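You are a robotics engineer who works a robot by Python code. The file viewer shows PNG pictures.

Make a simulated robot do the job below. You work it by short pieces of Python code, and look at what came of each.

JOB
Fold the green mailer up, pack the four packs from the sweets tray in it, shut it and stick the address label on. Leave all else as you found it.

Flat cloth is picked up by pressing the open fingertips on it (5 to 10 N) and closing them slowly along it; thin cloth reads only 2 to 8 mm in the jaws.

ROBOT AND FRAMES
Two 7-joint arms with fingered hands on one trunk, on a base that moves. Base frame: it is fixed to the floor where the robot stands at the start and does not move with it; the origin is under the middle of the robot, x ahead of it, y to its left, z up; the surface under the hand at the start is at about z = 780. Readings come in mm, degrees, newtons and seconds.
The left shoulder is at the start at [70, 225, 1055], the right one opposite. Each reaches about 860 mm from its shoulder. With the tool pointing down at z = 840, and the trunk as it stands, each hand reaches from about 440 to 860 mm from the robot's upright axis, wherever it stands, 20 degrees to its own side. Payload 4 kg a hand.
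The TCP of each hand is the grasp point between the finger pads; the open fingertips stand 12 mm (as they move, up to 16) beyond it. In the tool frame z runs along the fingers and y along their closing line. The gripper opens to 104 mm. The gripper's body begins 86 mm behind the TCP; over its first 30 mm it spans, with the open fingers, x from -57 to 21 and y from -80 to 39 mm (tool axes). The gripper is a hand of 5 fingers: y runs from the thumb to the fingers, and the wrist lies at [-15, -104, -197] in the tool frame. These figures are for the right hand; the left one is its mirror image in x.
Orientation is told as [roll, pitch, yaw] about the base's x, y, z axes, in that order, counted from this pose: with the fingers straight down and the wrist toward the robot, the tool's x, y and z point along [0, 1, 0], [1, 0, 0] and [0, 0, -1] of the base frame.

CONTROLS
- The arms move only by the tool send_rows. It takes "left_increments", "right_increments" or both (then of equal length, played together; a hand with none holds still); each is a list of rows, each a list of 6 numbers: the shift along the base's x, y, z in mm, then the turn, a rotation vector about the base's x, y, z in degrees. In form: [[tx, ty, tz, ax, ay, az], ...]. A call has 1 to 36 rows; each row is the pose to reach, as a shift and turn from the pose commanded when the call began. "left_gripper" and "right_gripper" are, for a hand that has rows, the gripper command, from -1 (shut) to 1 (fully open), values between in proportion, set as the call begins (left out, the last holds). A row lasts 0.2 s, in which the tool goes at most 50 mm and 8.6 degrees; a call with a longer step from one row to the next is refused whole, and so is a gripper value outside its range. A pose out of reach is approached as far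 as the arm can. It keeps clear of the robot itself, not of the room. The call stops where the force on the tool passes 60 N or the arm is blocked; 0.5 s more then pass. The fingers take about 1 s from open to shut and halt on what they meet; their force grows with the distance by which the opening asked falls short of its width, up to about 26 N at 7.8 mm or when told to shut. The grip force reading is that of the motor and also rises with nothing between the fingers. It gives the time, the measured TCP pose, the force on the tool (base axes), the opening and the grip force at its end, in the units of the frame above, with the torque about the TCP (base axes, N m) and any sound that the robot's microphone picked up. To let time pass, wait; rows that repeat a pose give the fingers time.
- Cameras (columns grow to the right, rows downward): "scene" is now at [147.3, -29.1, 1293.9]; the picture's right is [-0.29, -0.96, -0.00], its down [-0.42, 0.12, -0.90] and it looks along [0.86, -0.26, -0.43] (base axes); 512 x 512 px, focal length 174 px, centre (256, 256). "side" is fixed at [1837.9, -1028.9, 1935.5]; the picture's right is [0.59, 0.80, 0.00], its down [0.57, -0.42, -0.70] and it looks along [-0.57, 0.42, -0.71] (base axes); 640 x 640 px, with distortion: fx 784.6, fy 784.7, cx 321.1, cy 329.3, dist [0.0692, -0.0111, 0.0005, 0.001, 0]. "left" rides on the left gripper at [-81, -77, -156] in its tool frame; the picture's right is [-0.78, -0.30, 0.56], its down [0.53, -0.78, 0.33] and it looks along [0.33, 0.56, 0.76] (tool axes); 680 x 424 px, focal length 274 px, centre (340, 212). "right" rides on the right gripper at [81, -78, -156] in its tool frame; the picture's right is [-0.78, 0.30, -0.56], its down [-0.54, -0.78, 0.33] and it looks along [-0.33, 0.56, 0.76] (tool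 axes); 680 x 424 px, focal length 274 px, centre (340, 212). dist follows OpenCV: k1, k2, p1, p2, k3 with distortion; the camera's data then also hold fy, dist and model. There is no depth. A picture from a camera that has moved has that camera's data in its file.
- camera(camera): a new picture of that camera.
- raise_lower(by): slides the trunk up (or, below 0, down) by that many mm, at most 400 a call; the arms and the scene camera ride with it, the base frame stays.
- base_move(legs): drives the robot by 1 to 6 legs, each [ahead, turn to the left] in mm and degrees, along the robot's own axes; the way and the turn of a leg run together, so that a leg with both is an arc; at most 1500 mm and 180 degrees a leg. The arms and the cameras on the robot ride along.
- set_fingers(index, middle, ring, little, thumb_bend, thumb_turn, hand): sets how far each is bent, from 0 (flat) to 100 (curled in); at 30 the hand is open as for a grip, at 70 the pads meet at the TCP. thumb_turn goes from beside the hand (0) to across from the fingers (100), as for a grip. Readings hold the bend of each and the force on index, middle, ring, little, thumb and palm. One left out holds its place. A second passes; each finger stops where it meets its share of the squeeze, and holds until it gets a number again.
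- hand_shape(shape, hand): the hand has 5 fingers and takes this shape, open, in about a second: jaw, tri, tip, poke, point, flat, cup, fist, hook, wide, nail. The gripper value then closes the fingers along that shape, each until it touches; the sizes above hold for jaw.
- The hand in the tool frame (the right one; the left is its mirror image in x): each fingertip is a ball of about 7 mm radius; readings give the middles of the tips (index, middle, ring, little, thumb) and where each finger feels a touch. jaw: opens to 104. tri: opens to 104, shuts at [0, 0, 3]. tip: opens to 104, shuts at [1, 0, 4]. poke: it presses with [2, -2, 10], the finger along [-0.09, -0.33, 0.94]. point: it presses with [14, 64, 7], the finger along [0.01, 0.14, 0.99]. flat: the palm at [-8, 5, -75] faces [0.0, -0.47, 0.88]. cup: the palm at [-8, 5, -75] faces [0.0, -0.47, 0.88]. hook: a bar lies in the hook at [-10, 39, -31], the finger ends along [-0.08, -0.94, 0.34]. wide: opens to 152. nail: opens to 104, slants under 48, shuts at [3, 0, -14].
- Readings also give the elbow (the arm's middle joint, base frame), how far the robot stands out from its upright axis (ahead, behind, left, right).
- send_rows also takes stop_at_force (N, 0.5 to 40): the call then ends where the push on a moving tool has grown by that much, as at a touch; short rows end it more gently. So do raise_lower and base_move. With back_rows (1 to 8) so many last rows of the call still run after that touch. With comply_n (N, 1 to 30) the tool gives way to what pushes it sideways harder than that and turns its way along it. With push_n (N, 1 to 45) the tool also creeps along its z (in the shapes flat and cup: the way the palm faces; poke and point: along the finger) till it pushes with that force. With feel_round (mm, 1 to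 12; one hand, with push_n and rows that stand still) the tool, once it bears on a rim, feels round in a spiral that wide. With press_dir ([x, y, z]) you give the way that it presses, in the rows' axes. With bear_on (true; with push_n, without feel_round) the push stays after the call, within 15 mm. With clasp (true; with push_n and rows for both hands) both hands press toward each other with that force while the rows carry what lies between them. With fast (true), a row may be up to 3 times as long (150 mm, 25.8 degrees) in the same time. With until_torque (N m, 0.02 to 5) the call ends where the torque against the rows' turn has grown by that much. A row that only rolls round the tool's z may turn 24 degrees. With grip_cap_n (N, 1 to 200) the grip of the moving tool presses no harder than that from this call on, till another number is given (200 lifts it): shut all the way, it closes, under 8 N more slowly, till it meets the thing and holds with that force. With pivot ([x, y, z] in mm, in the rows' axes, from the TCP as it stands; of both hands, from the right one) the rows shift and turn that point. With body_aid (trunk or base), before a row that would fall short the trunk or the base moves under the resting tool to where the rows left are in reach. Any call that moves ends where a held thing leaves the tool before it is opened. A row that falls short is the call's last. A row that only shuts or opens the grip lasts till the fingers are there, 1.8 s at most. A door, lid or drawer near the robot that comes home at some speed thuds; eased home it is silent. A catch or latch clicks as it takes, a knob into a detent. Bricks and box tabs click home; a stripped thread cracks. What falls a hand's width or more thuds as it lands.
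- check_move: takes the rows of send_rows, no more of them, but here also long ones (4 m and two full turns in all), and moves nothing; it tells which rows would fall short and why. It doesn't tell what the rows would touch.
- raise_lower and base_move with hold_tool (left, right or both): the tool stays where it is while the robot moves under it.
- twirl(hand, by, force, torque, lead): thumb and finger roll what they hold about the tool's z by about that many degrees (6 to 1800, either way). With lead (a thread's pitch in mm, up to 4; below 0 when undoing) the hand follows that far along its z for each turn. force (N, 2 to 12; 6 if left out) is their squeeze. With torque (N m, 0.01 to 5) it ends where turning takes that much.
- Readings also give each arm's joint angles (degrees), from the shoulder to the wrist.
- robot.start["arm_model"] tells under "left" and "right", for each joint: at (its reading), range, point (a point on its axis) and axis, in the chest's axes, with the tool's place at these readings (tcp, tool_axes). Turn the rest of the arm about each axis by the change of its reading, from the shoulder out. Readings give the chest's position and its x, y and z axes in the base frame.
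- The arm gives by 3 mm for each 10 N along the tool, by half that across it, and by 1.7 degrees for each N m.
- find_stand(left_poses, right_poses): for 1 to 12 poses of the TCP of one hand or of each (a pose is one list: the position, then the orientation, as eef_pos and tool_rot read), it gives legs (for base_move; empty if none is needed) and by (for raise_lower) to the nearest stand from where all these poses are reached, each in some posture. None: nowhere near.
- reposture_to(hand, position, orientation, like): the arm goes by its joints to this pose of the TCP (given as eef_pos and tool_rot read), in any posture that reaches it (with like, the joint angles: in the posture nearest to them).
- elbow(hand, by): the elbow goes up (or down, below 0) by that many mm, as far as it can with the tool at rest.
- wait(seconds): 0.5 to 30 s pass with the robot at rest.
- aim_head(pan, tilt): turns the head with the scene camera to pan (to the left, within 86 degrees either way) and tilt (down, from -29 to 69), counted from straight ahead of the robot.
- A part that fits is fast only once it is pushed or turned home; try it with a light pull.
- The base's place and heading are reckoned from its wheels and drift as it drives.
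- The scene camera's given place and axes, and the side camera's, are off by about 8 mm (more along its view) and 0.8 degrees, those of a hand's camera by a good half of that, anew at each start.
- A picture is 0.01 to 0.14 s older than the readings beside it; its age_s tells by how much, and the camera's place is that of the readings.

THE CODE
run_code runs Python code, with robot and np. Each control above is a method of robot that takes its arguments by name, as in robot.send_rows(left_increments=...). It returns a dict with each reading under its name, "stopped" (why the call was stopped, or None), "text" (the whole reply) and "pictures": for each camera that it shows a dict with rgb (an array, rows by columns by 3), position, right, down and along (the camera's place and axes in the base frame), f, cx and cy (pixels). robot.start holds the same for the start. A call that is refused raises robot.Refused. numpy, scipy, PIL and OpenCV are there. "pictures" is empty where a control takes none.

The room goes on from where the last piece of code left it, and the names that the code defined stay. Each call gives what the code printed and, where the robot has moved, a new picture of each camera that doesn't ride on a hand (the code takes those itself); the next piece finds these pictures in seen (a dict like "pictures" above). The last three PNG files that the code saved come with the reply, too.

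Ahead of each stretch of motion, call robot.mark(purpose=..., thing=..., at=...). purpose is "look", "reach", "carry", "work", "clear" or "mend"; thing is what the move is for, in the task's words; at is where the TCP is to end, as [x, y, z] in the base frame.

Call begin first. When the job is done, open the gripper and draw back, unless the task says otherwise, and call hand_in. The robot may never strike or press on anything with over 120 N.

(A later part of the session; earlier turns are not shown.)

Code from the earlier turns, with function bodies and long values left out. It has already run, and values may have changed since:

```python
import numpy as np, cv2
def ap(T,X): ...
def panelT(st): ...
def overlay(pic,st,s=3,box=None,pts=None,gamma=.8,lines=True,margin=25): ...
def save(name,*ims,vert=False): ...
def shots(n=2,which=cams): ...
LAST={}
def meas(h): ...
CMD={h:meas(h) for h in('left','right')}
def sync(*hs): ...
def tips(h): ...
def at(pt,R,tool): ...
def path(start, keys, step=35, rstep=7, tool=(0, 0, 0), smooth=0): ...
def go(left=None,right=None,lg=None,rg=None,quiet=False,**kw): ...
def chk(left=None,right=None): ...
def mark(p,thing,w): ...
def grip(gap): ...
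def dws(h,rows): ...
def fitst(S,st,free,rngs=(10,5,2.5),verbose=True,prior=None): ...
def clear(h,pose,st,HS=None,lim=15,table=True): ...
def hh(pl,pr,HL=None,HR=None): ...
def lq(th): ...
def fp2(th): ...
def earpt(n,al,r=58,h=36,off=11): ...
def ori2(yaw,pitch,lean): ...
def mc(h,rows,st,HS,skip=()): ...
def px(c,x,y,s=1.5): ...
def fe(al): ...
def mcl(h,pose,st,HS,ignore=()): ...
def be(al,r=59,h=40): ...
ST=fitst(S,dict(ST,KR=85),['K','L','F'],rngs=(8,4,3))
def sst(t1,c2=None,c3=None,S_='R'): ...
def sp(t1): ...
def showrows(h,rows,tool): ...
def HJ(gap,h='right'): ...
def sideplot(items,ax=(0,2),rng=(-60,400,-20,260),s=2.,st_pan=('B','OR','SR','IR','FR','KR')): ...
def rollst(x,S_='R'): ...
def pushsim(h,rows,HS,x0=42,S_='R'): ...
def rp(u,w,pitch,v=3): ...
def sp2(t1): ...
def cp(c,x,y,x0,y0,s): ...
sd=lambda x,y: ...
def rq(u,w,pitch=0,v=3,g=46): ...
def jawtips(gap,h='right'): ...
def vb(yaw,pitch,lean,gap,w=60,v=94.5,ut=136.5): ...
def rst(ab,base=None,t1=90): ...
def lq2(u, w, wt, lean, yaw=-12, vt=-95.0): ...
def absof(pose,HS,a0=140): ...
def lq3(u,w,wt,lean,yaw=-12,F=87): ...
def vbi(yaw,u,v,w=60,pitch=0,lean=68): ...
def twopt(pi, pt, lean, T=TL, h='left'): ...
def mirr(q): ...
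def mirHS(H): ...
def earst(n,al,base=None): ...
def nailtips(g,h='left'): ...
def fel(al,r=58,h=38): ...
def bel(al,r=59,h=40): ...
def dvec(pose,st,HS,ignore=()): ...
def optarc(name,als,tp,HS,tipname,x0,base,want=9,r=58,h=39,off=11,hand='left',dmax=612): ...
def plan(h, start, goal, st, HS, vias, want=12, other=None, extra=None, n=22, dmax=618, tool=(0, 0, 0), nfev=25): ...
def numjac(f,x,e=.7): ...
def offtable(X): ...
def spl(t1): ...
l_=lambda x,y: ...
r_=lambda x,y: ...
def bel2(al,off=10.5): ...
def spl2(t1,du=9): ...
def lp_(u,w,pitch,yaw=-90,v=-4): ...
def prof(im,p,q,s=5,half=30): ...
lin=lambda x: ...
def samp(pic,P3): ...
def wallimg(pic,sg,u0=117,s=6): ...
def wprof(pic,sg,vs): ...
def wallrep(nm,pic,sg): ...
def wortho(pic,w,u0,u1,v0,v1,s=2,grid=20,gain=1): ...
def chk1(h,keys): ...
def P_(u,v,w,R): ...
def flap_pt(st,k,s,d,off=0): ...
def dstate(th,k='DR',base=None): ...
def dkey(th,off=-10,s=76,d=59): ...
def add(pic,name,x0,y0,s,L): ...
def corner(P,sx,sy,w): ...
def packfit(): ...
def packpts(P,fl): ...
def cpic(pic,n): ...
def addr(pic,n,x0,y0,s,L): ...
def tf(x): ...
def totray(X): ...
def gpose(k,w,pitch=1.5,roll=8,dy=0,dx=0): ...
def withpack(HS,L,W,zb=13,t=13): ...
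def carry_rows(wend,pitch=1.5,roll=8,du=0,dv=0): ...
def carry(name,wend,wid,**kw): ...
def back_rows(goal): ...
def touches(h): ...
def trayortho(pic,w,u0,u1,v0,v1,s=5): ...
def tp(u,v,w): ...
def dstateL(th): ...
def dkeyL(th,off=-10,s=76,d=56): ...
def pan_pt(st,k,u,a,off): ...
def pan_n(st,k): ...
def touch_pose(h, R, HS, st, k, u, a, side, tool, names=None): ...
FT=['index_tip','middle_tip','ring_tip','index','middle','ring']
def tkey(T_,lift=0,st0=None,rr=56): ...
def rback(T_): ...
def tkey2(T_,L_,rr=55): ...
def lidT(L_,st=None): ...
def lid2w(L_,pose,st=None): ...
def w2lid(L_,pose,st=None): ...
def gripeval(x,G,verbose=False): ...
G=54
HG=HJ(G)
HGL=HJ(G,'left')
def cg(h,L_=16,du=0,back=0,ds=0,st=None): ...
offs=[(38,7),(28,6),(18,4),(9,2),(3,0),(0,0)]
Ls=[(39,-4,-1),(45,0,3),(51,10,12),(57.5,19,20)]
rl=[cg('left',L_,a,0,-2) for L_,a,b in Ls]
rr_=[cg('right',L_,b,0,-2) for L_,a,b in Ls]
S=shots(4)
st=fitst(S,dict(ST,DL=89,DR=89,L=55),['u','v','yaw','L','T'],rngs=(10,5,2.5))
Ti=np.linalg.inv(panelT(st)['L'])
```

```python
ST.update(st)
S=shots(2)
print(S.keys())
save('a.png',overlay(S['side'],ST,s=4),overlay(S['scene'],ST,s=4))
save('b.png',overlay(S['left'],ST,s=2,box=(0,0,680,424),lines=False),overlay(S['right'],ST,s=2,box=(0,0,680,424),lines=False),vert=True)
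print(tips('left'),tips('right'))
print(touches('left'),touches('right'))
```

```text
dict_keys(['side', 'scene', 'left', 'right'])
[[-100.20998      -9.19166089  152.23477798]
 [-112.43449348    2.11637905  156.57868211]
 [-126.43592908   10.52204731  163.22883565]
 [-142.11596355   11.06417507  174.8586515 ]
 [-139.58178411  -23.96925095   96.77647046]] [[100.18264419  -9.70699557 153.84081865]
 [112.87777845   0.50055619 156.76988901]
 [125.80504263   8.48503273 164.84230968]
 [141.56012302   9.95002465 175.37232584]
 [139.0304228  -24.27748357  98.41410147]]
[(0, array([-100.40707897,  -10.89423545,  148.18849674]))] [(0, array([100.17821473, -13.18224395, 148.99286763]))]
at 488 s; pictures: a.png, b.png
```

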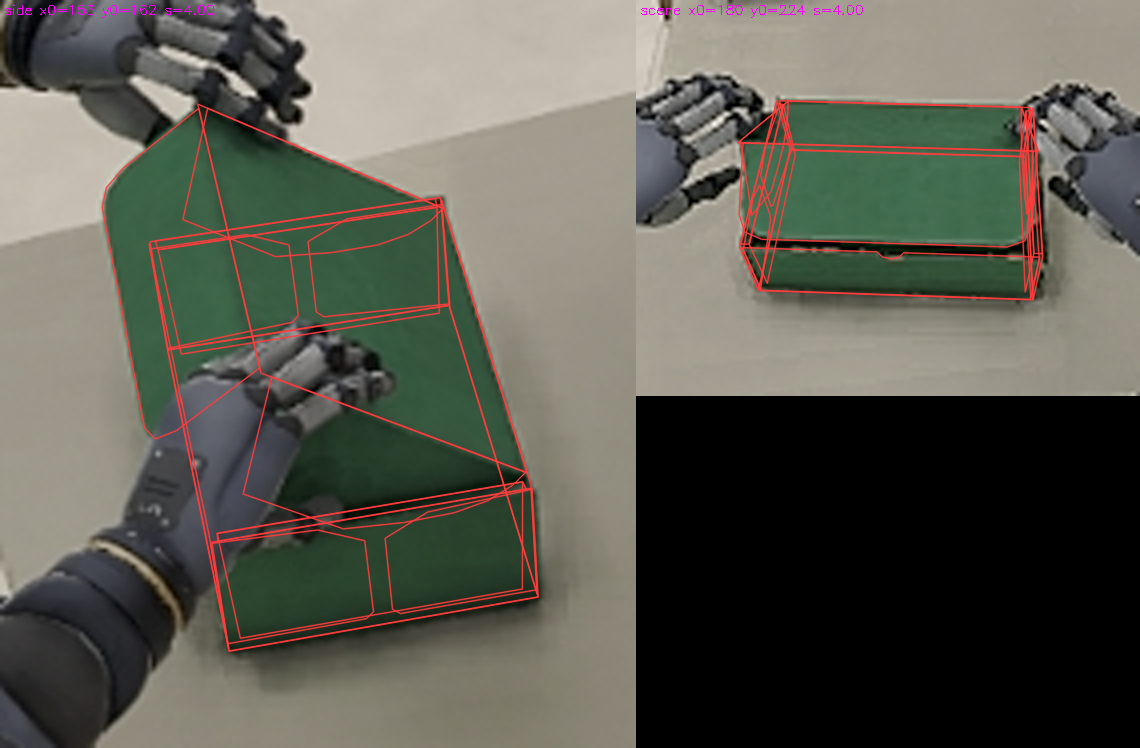

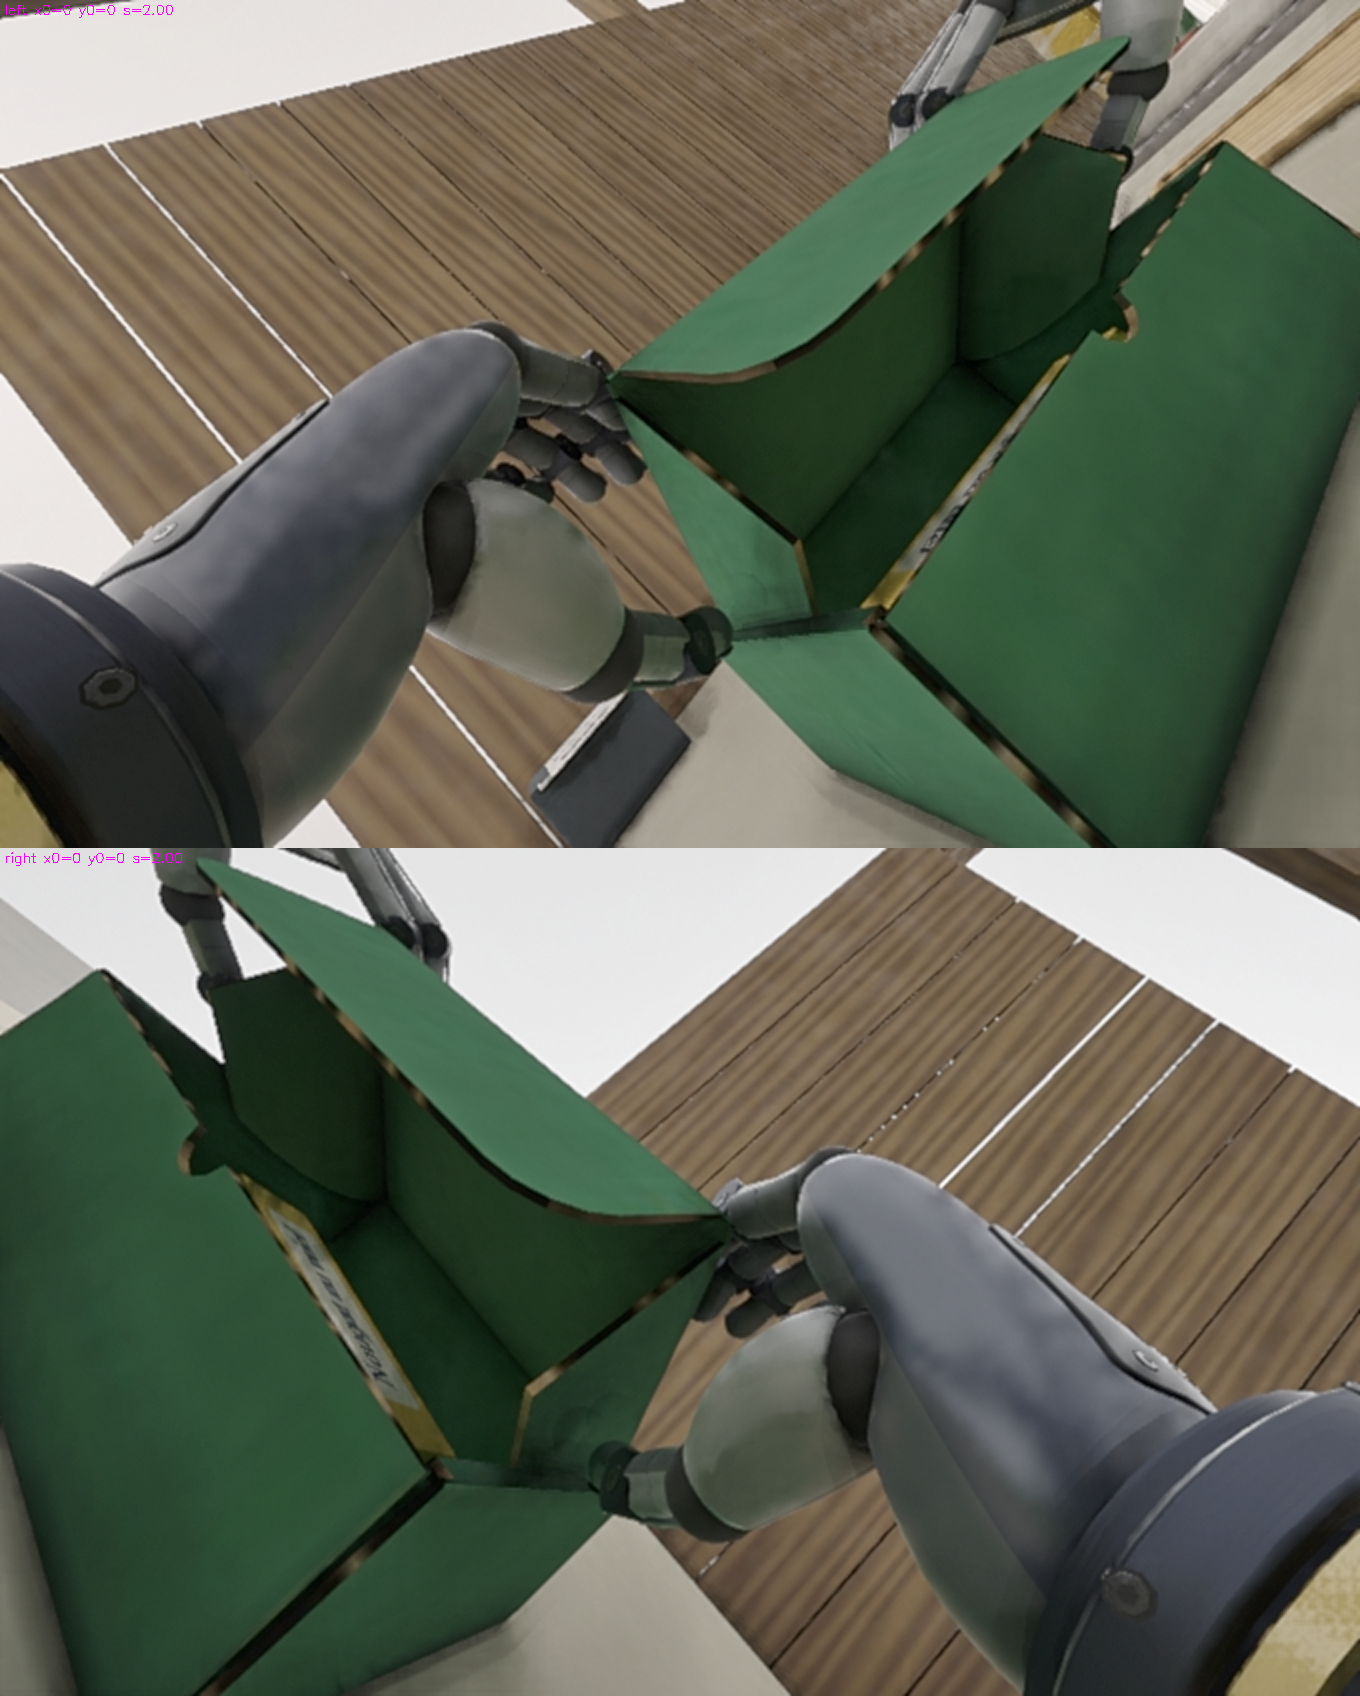

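```python
print(type(HG),len(HG)); print(HG[:60] if isinstance(HG,list) else HG)
print(FT)
print(mcl('right',meas('right'),ST,HG)); print(mcl('left',meas('left'),ST,HGL))
print(clear('right',meas('right'),ST,HG))
print(np.round(ori2(32,60,0),2)); print(np.round(ori2(32,60,16),2)); print(np.round(ori2(32,60,-16),2))
print(pan_pt(ST,'T',0,390,0),pan_pt(ST,'T',0,318,0),pan_n(ST,'T'))
print(LAST.keys()); print(LAST['text'])
```

```text
01],
       [ 1.06000000e+00, -5.01780817e+01, -5.27538396e+01],
       [ 1.06000000e+00, -5.01780817e+01, -5.27538396e+01],
       [ 9.28000000e-01, -4.95261584e+01, -4.58637168e+01],
       [ 7.96000000e-01, -4.88742352e+01, -3.89735940e+01],
       [ 6.64000000e-01, -4.82223119e+01, -3.20834712e+01],
       [ 5.32000000e-01, -4.75703886e+01, -2.51933484e+01],
       [ 4.00000000e-01, -4.69184654e+01, -1.83032256e+01],
       [ 4.00000000e-01, -4.69184654e+01, -1.83032256e+01],
       [ 2.66666667e-01, -4.29456436e+01, -1.13752273e+01],
       [ 1.33333333e-01, -3.89728218e+01, -4.44722903e+00],
       [ 0.00000000e+00, -3.50000000e+01,  2.48076923e+00],
       [-1.50000000e+01, -1.04000000e+02, -1.97000000e+02],
       [-1.50000000e+01, -1.00400000e+02, -1.92200000e+02],
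       [-1.50000000e+01, -9.68000000e+01, -1.87400000e+02],
       [-1.50000000e+01, -9.32000000e+01, -1.82600000e+02],
       [-1.50000000e+01, -8.96000000e+01, -1.77800000e+02],
       [-1.50000000e+01, -8.60000000e+01, -1.73000000e+02],
       [-1.50000000e+01, -8.24000000e+01, -1.68200000e+02],
       [-1.50000000e+01, -7.88000000e+01, -1.63400000e+02],
       [-1.50000000e+01, -7.52000000e+01, -1.58600000e+02],
       [-1.50000000e+01, -7.16000000e+01, -1.53800000e+02],
       [-1.50000000e+01, -6.80000000e+01, -1.49000000e+02],
       [ 8.60000000e+01, -8.70000000e+01, -1.68000000e+02],
       [ 8.80000000e+01, -9.00000000e+01, -1.72000000e+02],
       [ 8.00000000e+01, -9.50000000e+01, -1.78000000e+02],
       [ 7.36363636e+01, -9.40909091e+01, -1.77272727e+02],
       [ 6.72727273e+01, -9.31818182e+01, -1.76545455e+02],
       [ 6.09090909e+01, -9.22727273e+01, -1.75818182e+02],
       [ 5.45454545e+01, -9.13636364e+01, -1.75090909e+02],
       [ 4.81818182e+01, -9.04545455e+01, -1.74363636e+02],
       [ 4.18181818e+01, -8.95454545e+01, -1.73636364e+02],
       [ 3.54545455e+01, -8.86363636e+01, -1.72909091e+02],
       [ 2.90909091e+01, -8.77272727e+01, -1.72181818e+02],
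       [ 2.27272727e+01, -8.68181818e+01, -1.71454545e+02],
       [ 1.63636364e+01, -8.59090909e+01, -1.70727273e+02],
       [ 1.00000000e+01, -8.50000000e+01, -1.70000000e+02]]), array([10.        ,  9.85714286,  9.71428571,  9.57142857,  9.42857143,
        9.28571429,  9.14285714,  9.        ,  9.        ,  8.75      ,
        8.5       ,  8.25      ,  8.        ,  7.        ,  7.        ,
        7.        ,  7.        , 14.        , 14.5       , 15.        ,
       15.5       , 16.        , 16.5       , 17.        , 17.5       ,
       18.        , 18.5       , 19.        , 19.5       , 20.        ,
       20.5       , 21.        , 21.5       , 22.        , 10.        ,
        9.875     ,  9.75      ,  9.625     ,  9.5       ,  9.375     ,
        9.25      ,  9.125     ,  9.        ,  9.        ,  8.8       ,
        8.6       ,  8.4       ,  8.2       ,  8.        ,  7.        ,
        7.        ,  7.        ,  7.        , 14.        , 14.5       ,
       15.        , 15.5       , 16.        , 16.5       , 17.        ,
       17.5       , 18.        , 18.5       , 19.        , 19.5       ,
       20.        , 20.5       , 21.        , 21.5       , 22.        ,
       10.        ,  9.875     ,  9.75      ,  9.625     ,  9.5       ,
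        9.375     ,  9.25      ,  9.125     ,  9.        ,  9.        ,
        8.75      ,  8.5       ,  8.25      ,  8.        ,  7.        ,
        7.        ,  7.        ,  7.        , 14.        , 14.5       ,
       15.        , 15.5       , 16.        , 16.5       , 17.        ,
       17.5       , 18.        , 18.5       , 19.        , 19.5       ,
       20.        , 20.5       , 21.        , 21.5       , 22.        ,
       10.        ,  9.85714286,  9.71428571,  9.57142857,  9.42857143,
        9.28571429,  9.14285714,  9.        ,  9.        ,  8.66666667,
        8.33333333,  8.        ,  7.        ,  7.        ,  7.        ,
        7.        , 14.        , 14.57142857, 15.14285714, 15.71428571,
       16.28571429, 16.85714286, 17.42857143, 18.        , 18.57142857,
       19.14285714, 19.71428571, 20.28571429, 20.85714286, 21.42857143,
       22.        , 19.        , 18.25      , 17.5       , 16.75      ,
       16.        , 15.25      , 14.5       , 13.75      , 13.        ,
       10.        , 10.        , 10.        , 10.        , 10.        ,
       10.        ,  8.        ,  7.83333333,  7.66666667,  7.5       ,
       48.        , 47.2       , 46.4       , 45.6       , 44.8       ,
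       44.        , 43.2       , 42.4       , 41.6       , 40.8       ,
       40.        , 24.        , 24.        , 12.        , 12.        ,
       12.        , 12.        , 12.        , 12.        , 12.        ,
       12.        , 12.        , 12.        , 12.        , 12.        ]))
['index_tip', 'middle_tip', 'ring_tip', 'index', 'middle', 'ring']
(-6.5, 'index_tip', 'L')
(-5.8, 'index_tip', 'L')
{('index_tip', 'L'): -6, ('index', 'L'): -3, ('index', 'DR'): 0, ('index', 'T'): 0, ('middle_tip', 'L'): 3, ('index_tip', 'DR'): 4, ('middle_tip', 'DR'): 5, ('middle', 'L'): 12, ('middle', 'DR'): 13, ('index_tip', 'T'): 14, ('thumb_tip', 'OR'): 14, ('thumb_tip', 'SR'): 14}
[[-0.85 -0.26 -0.46]
 [-0.53  0.42  0.73]
 [ 0.    0.87 -0.5 ]]
[[-0.82 -0.06 -0.58]
 [-0.51  0.55  0.66]
 [ 0.28  0.83 -0.48]]
[[-0.82 -0.47 -0.34]
 [-0.51  0.3   0.81]
 [-0.28  0.83 -0.48]]
[  -1.03942596 -365.60916347  -48.34844726] [  -1.17487249 -306.46633685   -7.2862053 ] [-0.0013061   0.57030742 -0.8214303 ]
dict_keys(['stopped', 'text', 'taken', 'clock', 'left_eef_pos', 'left_tool_rot', 'left_contact_force', 'left_torque', 'left_finger_gap', 'left_grasp_force', 'left_shape', 'left_bend', 'left_finger forces', 'left_fingertips', 'left_joint angles', 'left_elbow', 'right_eef_pos', 'right_tool_rot', 'right_contact_force', 'right_torque', 'right_finger_gap', 'right_grasp_force', 'right_shape', 'right_bend', 'right_finger forces', 'right_fingertips', 'right_joint angles', 'right_elbow', 'trunk travel left (down, up)', 'robot x, y, heading', 'stands out', 'chest position', 'chest axes', 'head pan, tilt', "left joints allow a turn about the tool's z of", 'left_mean force', 'left_still pressing with', 'left_touch', 'right_mean force', "right joints allow a turn about the tool's z of", 'right_touch', 'stopped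 in row 5 (right hand)', 'stopped in row 6 (right hand)', 'stopped in row 4 (right hand)', 'right_still pressing with', 'stopped in row 8 (right hand)'])
clock: 488.2
left_eef_pos: [561.1, -403.8, 907.8]
left_tool_rot: [25.3, -56.3, 4.6]
left_contact_force: [-0.3, 0.5, 0.8]
left_torque: [0.02, -0.06, 0.03]
left_finger_gap: 54.7
left_grasp_force: 0.0
left_shape: jaw
left_bend: [49.0, 49.0, 49.0, 49.0, 51.0, 100.0]
left_finger forces: [1.0, 0.1, 0.1, 0.1, 0.1, 0.1]
left_fingertips: [[-6.7, 33.9, 3.7], [10.5, 34.4, 4.0], [27.7, 35.2, 0.2], [42.3, 37.3, -12.6], [-0.4, -35.4, 2.3]]
left_touch: [[-8.6, 30.0, 4.4], -, -, -, -]
left_joint angles: [3.2, 60.3, -34.0, 114.5, 32.8, 17.6, 3.0]
left_elbow: [98.6, -653.8, 996.2]
right_eef_pos: [788.1, -501.5, 908.6]
right_tool_rot: [-25.9, -56.2, 130.2]
right_contact_force: [-0.2, 1.9, 1.5]
right_torque: [-0.02, 0.05, -0.02]
right_finger_gap: 53.8
right_grasp_force: 0.1
right_shape: jaw
right_bend: [49.0, 49.0, 49.0, 49.0, 49.0, 100.0]
right_finger forces: [2.1, 0.0, 0.1, 0.1, 0.1, 0.0]
right_fingertips: [[5.7, 34.9, 4.1], [-10.8, 33.6, 4.1], [-27.3, 35.9, -0.2], [-42.3, 37.2, -11.8], [0.1, -34.1, 3.0]]
right_touch: [[9.1, 30.0, 4.0], -, -, -, -]
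right_joint angles: [43.4, 57.6, -86.3, 119.9, -79.5, -35.2, 117.6]
right_elbow: [1069.9, -923.4, 1028.1]
left joints allow a turn about the tool's z of: [230.0, -60.0]
right joints allow a turn about the tool's z of: [170.0, -100.0]
trunk travel left (down, up): [-664.0, 276.0]
robot x, y, heading: [536.5, -935.0, 68.5]
stands out: [537.0, 270.0, 586.0, 559.0]
chest position: [535.0, -930.0, 1168.3]
chest axes: [[0.3689, 0.9295, -0.0003], [-0.9295, 0.3689, -0.0001], [0.0, 0.0003, 1.0]]
head pan, tilt: [-0.1, 49.9]
at 488 s; pictures: none, as the robot has not moved
```

```python
def S_(L,T,base=None):
    s=dict(base or ST); s['L']=L; s['T']=T; return s
MID=np.array([-10.8,33.8,4.1])
for yaw,pitch,lean in [(0,60,0),(15,60,0),(25,60,0),(32,60,0),(15,50,0),(15,70,0),(25,60,-8),(25,60,8),(25,70,0)]:
    R=ori2(yaw,pitch,lean)
    out=[]
    ps=[]
    for L,T,a in [(54,71,46),(54,90,46),(54,106,46),(62,106,44),(68,106,36)]:
        s=S_(L,T)
        p=touch_pose('right',R,HG,s,'T',-10,a,-1,MID,FT)
        c=clear('right',p,s,HG,lim=8)
        ps.append(p)
        out.append((np.round(p[0]+p[1]@MID).tolist(),c))
    print(yaw,pitch,lean,[round(float(x)) for x in dws('right',ps)] if np.ndim(dws('right',ps)) else dws('right',ps))
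    for o in out: print('    ',o)
```

```text
Traceback (most recent call last):
  File "code210", line 12, in <module>
    c=clear('right',p,s,HG,lim=8)
  File "code31", line 42, in clear
    N,C,r=hand_spheres(h) if HS is None else HS;X=pose[0]+C@pose[1].T;T=panelT(st);res={}
                                                            ^^^^^^^^^
AttributeError: 'str' object has no attribute 'T'
at 488 s; pictures: none, as the robot has not moved
```

```python
for yaw,pitch,lean in [(0,60,0),(15,60,0),(25,60,0),(32,60,0),(15,50,0),(15,70,0),(25,60,-8),(25,60,8),(25,70,0)]:
    R=ori2(yaw,pitch,lean)
    out=[]
    ps=[]
    for L,T,a in [(54,71,46),(54,90,46),(54,106,46),(62,106,44),(68,106,36)]:
        s=S_(L,T)
        p,nm,aa,uu=touch_pose('right',R,HG,s,'T',-10,a,-1,MID,FT)
        c=clear('right',p,s,HG,lim=8)
        ps.append(p)
        out.append((np.round(p[0]+p[1]@MID).tolist(),nm,round(aa),c))
    print(yaw,pitch,lean,np.round(dws('right',ps)))
    for o in out: print('    ',o)
```

```text
0 60 0 [396 407 415 427 433]
     ([-12.0, -89.0, 156.0], 'middle_tip', 46, {('index_tip', 'T'): 0, ('middle_tip', 'T'): 0, ('ring_tip', 'T'): 4})
     ([-12.0, -80.0, 142.0], 'middle_tip', 46, {('index_tip', 'T'): 0, ('middle_tip', 'T'): 0, ('ring_tip', 'T'): 4})
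     ([-12.0, -70.0, 134.0], 'middle_tip', 46, {('index_tip', 'T'): 0, ('middle_tip', 'T'): 0, ('ring_tip', 'T'): 4})
     ([-12.0, -76.0, 114.0], 'middle_tip', 44, {('index_tip', 'T'): 0, ('middle_tip', 'T'): 0, ('ring_tip', 'T'): 4})
     ([-12.0, -78.0, 105.0], 'middle_tip', 36, {('index_tip', 'T'): 0, ('middle_tip', 'T'): 0, ('ring_tip', 'T'): 3})
15 60 0 [356 368 377 390 396]
     ([-12.0, -89.0, 156.0], 'middle_tip', 46, {('middle_tip', 'T'): 0, ('ring_tip', 'T'): 2, ('index_tip', 'T'): 3})
     ([-12.0, -80.0, 142.0], 'middle_tip', 46, {('middle_tip', 'T'): 0, ('ring_tip', 'T'): 1, ('index_tip', 'T'): 4})
     ([-12.0, -71.0, 134.0], 'ring_tip', 43, {('middle_tip', 'T'): 0, ('ring_tip', 'T'): 0, ('index_tip', 'T'): 5})
     ([-12.0, -77.0, 114.0], 'ring_tip', 41, {('ring_tip', 'T'): 0, ('middle_tip', 'T'): 1, ('index_tip', 'T'): 5, ('ring', 'T'): 7})
     ([-12.0, -79.0, 106.0], 'ring_tip', 33, {('ring_tip', 'T'): 0, ('middle_tip', 'T'): 1, ('ring', 'T'): 5, ('index_tip', 'T'): 6})
25 60 0 [338 350 359 373 379]
     ([-12.0, -89.0, 156.0], 'ring_tip', 41, {('middle_tip', 'T'): 0, ('ring_tip', 'T'): 0, ('index_tip', 'T'): 5})
     ([-12.0, -82.0, 144.0], 'ring_tip', 41, {('ring_tip', 'T'): 0, ('middle_tip', 'T'): 2})
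     ([-12.0, -73.0, 135.0], 'ring_tip', 42, {('ring_tip', 'T'): 0, ('middle_tip', 'T'): 3})
     ([-12.0, -80.0, 115.0], 'ring_tip', 40, {('ring_tip', 'T'): 0, ('middle_tip', 'T'): 4, ('ring', 'T'): 6, ('little_tip', 'T'): 8})
     ([-12.0, -82.0, 106.0], 'ring_tip', 32, {('ring_tip', 'T'): 0, ('ring', 'T'): 4, ('middle_tip', 'T'): 4, ('little_tip', 'T'): 7})
32 60 0 [330 342 352 365 372]
     ([-12.0, -89.0, 157.0], 'ring_tip', 39, {('ring_tip', 'T'): 0, ('middle_tip', 'T'): 1, ('index_tip', 'T'): 7})
     ([-12.0, -83.0, 144.0], 'ring_tip', 40, {('ring_tip', 'T'): 0, ('middle_tip', 'T'): 3, ('little_tip', 'T'): 7})
     ([-12.0, -75.0, 136.0], 'ring_tip', 41, {('ring_tip', 'T'): 0, ('middle_tip', 'T'): 5, ('little_tip', 'T'): 6})
     ([-12.0, -81.0, 115.0], 'ring_tip', 40, {('ring_tip', 'T'): 0, ('little_tip', 'T'): 5, ('middle_tip', 'T'): 5, ('ring', 'T'): 6})
     ([-12.0, -84.0, 106.0], 'ring_tip', 32, {('ring_tip', 'T'): 0, ('ring', 'T'): 4, ('little_tip', 'T'): 5, ('middle_tip', 'T'): 6})
15 50 0 [328 339 348 359 365]
     ([-12.0, -89.0, 156.0], 'middle_tip', 46, {('middle_tip', 'T'): 0, ('ring_tip', 'T'): 2, ('index_tip', 'T'): 3})
     ([-12.0, -81.0, 143.0], 'middle_tip', 46, {('middle_tip', 'T'): 0, ('ring_tip', 'T'): 0, ('index_tip', 'T'): 4})
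     ([-12.0, -71.0, 134.0], 'ring_tip', 42, {('ring_tip', 'T'): 0, ('middle_tip', 'T'): 1, ('index_tip', 'T'): 5, ('ring', 'T'): 6})
     ([-12.0, -77.0, 114.0], 'ring_tip', 40, {('ring_tip', 'T'): 0, ('middle_tip', 'T'): 1, ('ring', 'T'): 4, ('index_tip', 'T'): 6})
     ([-12.0, -79.0, 106.0], 'ring_tip', 32, {('ring_tip', 'T'): 0, ('ring', 'T'): 2, ('middle_tip', 'T'): 2, ('index_tip', 'T'): 6, ('middle', 'T'): 7})
15 70 0 [390 403 412 426 432]
     ([-12.0, -89.0, 156.0], 'middle_tip', 46, {('middle_tip', 'T'): 0, ('ring_tip', 'T'): 1, ('index_tip', 'T'): 3})
     ([-12.0, -80.0, 142.0], 'middle_tip', 46, {('middle_tip', 'T'): 0, ('ring_tip', 'T'): 1, ('index_tip', 'T'): 4})
     ([-12.0, -71.0, 134.0], 'ring_tip', 43, {('middle_tip', 'T'): 0, ('ring_tip', 'T'): 0, ('thumb_tip', 'F'): 5, ('index_tip', 'T'): 5})
     ([-12.0, -76.0, 114.0], 'ring_tip', 41, {('middle_tip', 'T'): 0, ('ring_tip', 'T'): 0, ('index_tip', 'T'): 5})
     ([-12.0, -78.0, 106.0], 'ring_tip', 33, {('ring_tip', 'T'): 0, ('middle_tip', 'T'): 1, ('index_tip', 'T'): 6, ('ring', 'T'): 8})
25 60 -8 [337 349 359 372 378]
     ([-12.0, -89.0, 156.0], 'middle_tip', 46, {('middle_tip', 'T'): 0, ('ring_tip', 'T'): 2, ('index_tip', 'T'): 3})
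     ([-12.0, -81.0, 143.0], 'ring_tip', 39, {('middle_tip', 'T'): 0, ('ring_tip', 'T'): 0, ('index_tip', 'T'): 5})
     ([-12.0, -72.0, 135.0], 'ring_tip', 40, {('ring_tip', 'T'): 0, ('middle_tip', 'T'): 2})
     ([-12.0, -79.0, 115.0], 'ring_tip', 38, {('ring_tip', 'T'): 0, ('middle_tip', 'T'): 3, ('ring', 'T'): 8})
     ([-12.0, -81.0, 106.0], 'ring_tip', 30, {('ring_tip', 'T'): 0, ('middle_tip', 'T'): 3, ('ring', 'T'): 6, ('little_tip', 'T'): 8})
25 60 8 [338 350 360 373 380]
     ([-12.0, -90.0, 157.0], 'ring_tip', 42, {('ring_tip', 'T'): 0, ('middle_tip', 'T'): 2, ('little_tip', 'T'): 8})
     ([-12.0, -83.0, 144.0], 'ring_tip', 43, {('ring_tip', 'T'): 0, ('middle_tip', 'T'): 3, ('little_tip', 'T'): 8})
     ([-12.0, -74.0, 135.0], 'ring_tip', 44, {('ring_tip', 'T'): 0, ('middle_tip', 'T'): 4, ('little_tip', 'T'): 7, ('ring', 'T'): 8})
     ([-12.0, -80.0, 115.0], 'ring_tip', 42, {('ring_tip', 'T'): 0, ('middle_tip', 'T'): 4, ('ring', 'T'): 5, ('little_tip', 'T'): 7})
     ([-12.0, -82.0, 106.0], 'ring_tip', 35, {('ring_tip', 'T'): 0, ('ring', 'T'): 3, ('middle_tip', 'T'): 4, ('little_tip', 'T'): 6})
25 70 0 [374 386 396 410 417]
     ([-12.0, -89.0, 156.0], 'ring_tip', 41, {('middle_tip', 'T'): 0, ('ring_tip', 'T'): 0, ('index_tip', 'T'): 5})
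     ([-12.0, -82.0, 144.0], 'ring_tip', 42, {('ring_tip', 'T'): 0, ('middle_tip', 'T'): 2})
     ([-12.0, -73.0, 135.0], 'ring_tip', 42, {('ring_tip', 'T'): 0, ('middle_tip', 'T'): 3, ('thumb_tip', 'F'): 8})
     ([-12.0, -79.0, 115.0], 'ring_tip', 41, {('ring_tip', 'T'): 0, ('middle_tip', 'T'): 3})
     ([-12.0, -81.0, 106.0], 'ring_tip', 33, {('ring_tip', 'T'): 0, ('middle_tip', 'T'): 4, ('ring', 'T'): 7, ('little_tip', 'T'): 8})
at 488 s; pictures: none, as the robot has not moved
```

```python
RT=ori2(15,58,0)
p0=CMD['right']; R0=p0[1]
from scipy.spatial.transform import Rotation as Rot, Slerp
def sl(Ra,Rb,t): return Slerp([0,1],Rot.from_matrix([Ra,Rb]))(t).as_matrix()
print(p0[0]+R0@MID)
keys=[at(np.array([118,-4,172.]),R0,MID),
      at(np.array([122,-36,197.]),sl(R0,RT,0.1),MID),
      at(np.array([118,-85,186.]),sl(R0,RT,0.3),MID),
      at(np.array([90,-118,174.]),sl(R0,RT,0.55),MID),
      at(np.array([20,-112,168.]),sl(R0,RT,0.95),MID),
      at(np.array([-12,-94,163.]),RT,MID)]
rows=path(p0,keys,step=28,rstep=6,tool=MID,smooth=1)
for r in rows:
    print(np.round(r[0]+r[1]@MID),mcl('right',r,ST,HG),round(float(np.ravel(hh(CMD['left'],r,HGL,HG))[0])) if True else '')
print(chk(right=rows))
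```

```text
[113.30981618   0.72127015 155.80780736]
[119. -12. 178.] (3.6, 'index_tip', 'L') 195
[122. -33. 194.] (7.5, 'index_tip', 'L') 201
[120. -58. 192.] (14.8, 'middle_tip', 'L') 202
[118. -84. 186.] (23.8, 'middle_tip', 'T') 206
[ 103. -103.  180.] (27.6, 'middle_tip', 'T') 198
[  85. -118.  174.] (31.1, 'middle_tip', 'T') 187
[  60. -115.  171.] (28.1, 'middle_tip', 'T') 163
[  35. -113.  169.] (25.1, 'middle_tip', 'T') 139
[  11. -107.  167.] (19.3, 'middle_tip', 'T') 115
[-12. -94. 163.] (8.8, 'middle_tip', 'T') 89
check: every row is in reach
right fingertips at the last pose, as now bent (base frame): [[617.0, -516.0, 945.0], [633.0, -519.0, 944.0], [649.0, -524.0, 947.0], [663.0, -535.0, 955.0], [618.0, -554.0, 887.0]]
{'stopped': None, 'text': 'every row is in reach\nright fingertips at the last pose, as now bent (base frame): [[617.0, -516.0, 945.0], [633.0, -519.0, 944.0], [649.0, -524.0, 947.0], [663.0, -535.0, 955.0], [618.0, -554.0, 887.0]]', 'every row is in reach': '', 'right fingertips at the last pose, as now bent (base frame)': [[617.0, -516.0, 945.0], [633.0, -519.0, 944.0], [649.0, -524.0, 947.0], [663.0, -535.0, 955.0], [618.0, -554.0, 887.0]], 'pictures': {}}
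at 488 s; pictures: scene, side
```

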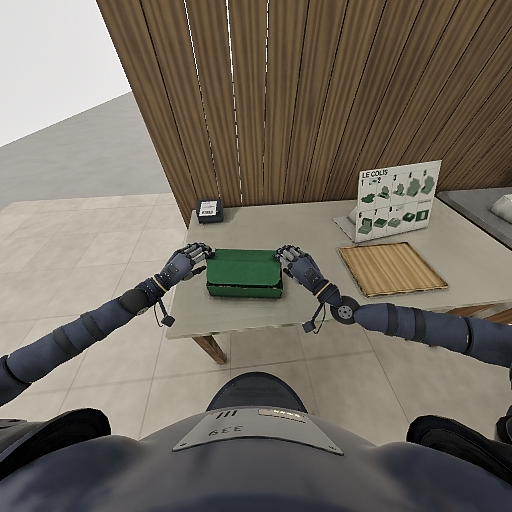

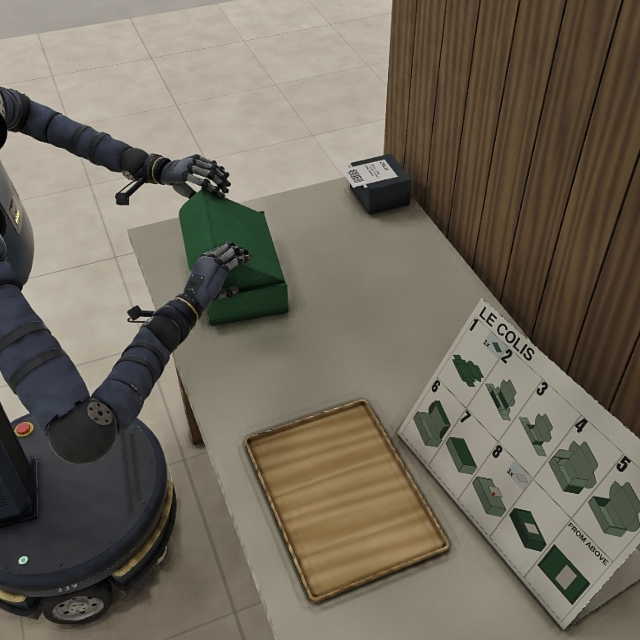

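```python
mark('reach','mailer tuck flap',rows[-1][0])
r=go(right=rows)
S=shots(2)
st=fitst(S,ST,['u','v','yaw','L','T'])
```

```text
t 490.7 stopped: None
  ! left_touch: [[-9.3, 28.3, 3.1], -, -, -, -]
  ! right joints allow a turn about the tool's z of: [60.0, -190.0]
  right tcp [ -17.  -119.8  137.4] err [-0.1 -2.3  0.9] 144.6 F [-1.2  1.   0.4] gap 53.2 fing [0.0, 0.1, 0.0, 0.0, 0.0, 0.0] q [23, 18, -88, 123, -68, -80, 76]
{'side': 67, 'scene': 155, 'left': 21, 'right': 23} med 0.59 {'u': (2.0, 0.4), 'v': (-0.4, 0.2), 'yaw': (-0.8, 0.1), 'L': (52.7, 0.3), 'T': (70.6, 0.6)}
at 491 s; pictures: scene, side
```

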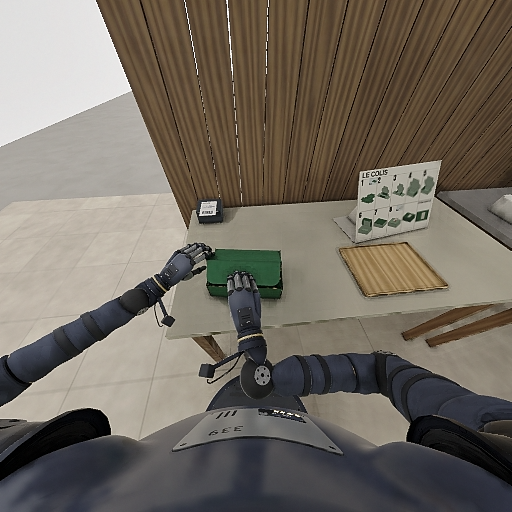

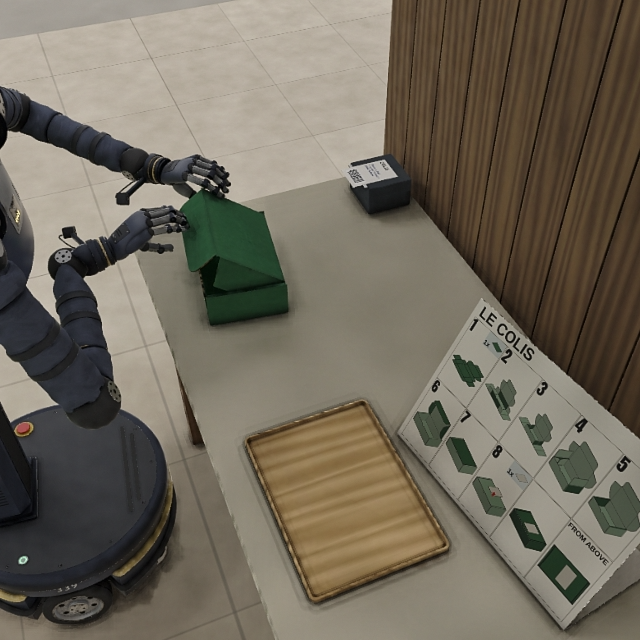

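```python
print(LAST['text'])
print(np.round(meas('right')[1],2)); print(np.round(CMD['right'][1],2)); print(np.round(RT,2))
save('a.png',overlay(S['side'],st,s=4),overlay(S['scene'],st,s=4))
save('b.png',overlay(S['left'],st,s=2,box=(0,0,680,424)),overlay(S['right'],st,s=2,box=(0,0,680,424)),vert=True)
```

```text
clock: 490.7
left_eef_pos: [561.1, -403.7, 907.7]
left_tool_rot: [25.1, -56.2, 4.8]
left_contact_force: [0.5, 0.3, 1.1]
left_torque: [-0.04, -0.01, 0.01]
left_finger_gap: 54.5
left_grasp_force: 0.1
left_shape: jaw
left_bend: [49.0, 49.0, 49.0, 49.0, 51.0, 100.0]
left_finger forces: [1.2, 0.0, 0.0, 0.1, 0.0, 0.0]
left_fingertips: [[-6.7, 33.9, 3.7], [10.5, 34.4, 4.0], [27.7, 35.2, 0.2], [42.3, 37.3, -12.6], [-0.4, -35.4, 2.3]]
left_touch: [[-9.3, 28.3, 3.1], -, -, -, -]
left_joint angles: [3.3, 60.3, -34.1, 114.4, 32.8, 17.6, 3.1]
left_elbow: [102.5, -650.7, 998.0]
right_eef_pos: [618.9, -540.6, 917.7]
right_tool_rot: [-0.4, -58.1, 82.4]
right_contact_force: [-0.7, 1.4, 0.4]
right_torque: [0.0, -0.01, 0.02]
right_finger_gap: 53.2
right_grasp_force: 0.1
right_shape: jaw
right_bend: [49.0, 49.0, 49.0, 49.0, 49.0, 100.0]
right_finger forces: [0.0, 0.1, 0.0, 0.0, 0.0, 0.0]
right_fingertips: [[5.9, 34.3, 4.1], [-10.8, 33.6, 4.1], [-27.3, 35.9, -0.2], [-42.3, 37.2, -11.8], [-0.2, -34.4, 2.2]]
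right_joint angles: [23.0, 17.6, -88.3, 122.6, -68.4, -79.9, 76.1]
right_elbow: [893.1, -857.7, 875.1]
right joints allow a turn about the tool's z of: [60.0, -190.0]
trunk travel left (down, up): [-664.0, 276.0]
robot x, y, heading: [536.5, -935.0, 68.4]
stands out: [538.0, 270.0, 586.0, 366.0]
chest position: [534.9, -930.1, 1168.7]
chest axes: [[0.3691, 0.9294, -0.0001], [-0.9294, 0.3691, -0.0001], [-0.0001, 0.0002, 1.0]]
head pan, tilt: [-0.1, 49.9]
[[ 0.66  0.   -0.75]
 [-0.01 -1.   -0.02]
 [-0.75  0.02 -0.66]]
[[-0.97 -0.14 -0.22]
 [-0.26  0.51  0.82]
 [-0.    0.85 -0.53]]
[[-0.97 -0.14 -0.22]
 [-0.26  0.51  0.82]
 [ 0.    0.85 -0.53]]
at 491 s; pictures: a.png, b.png
```

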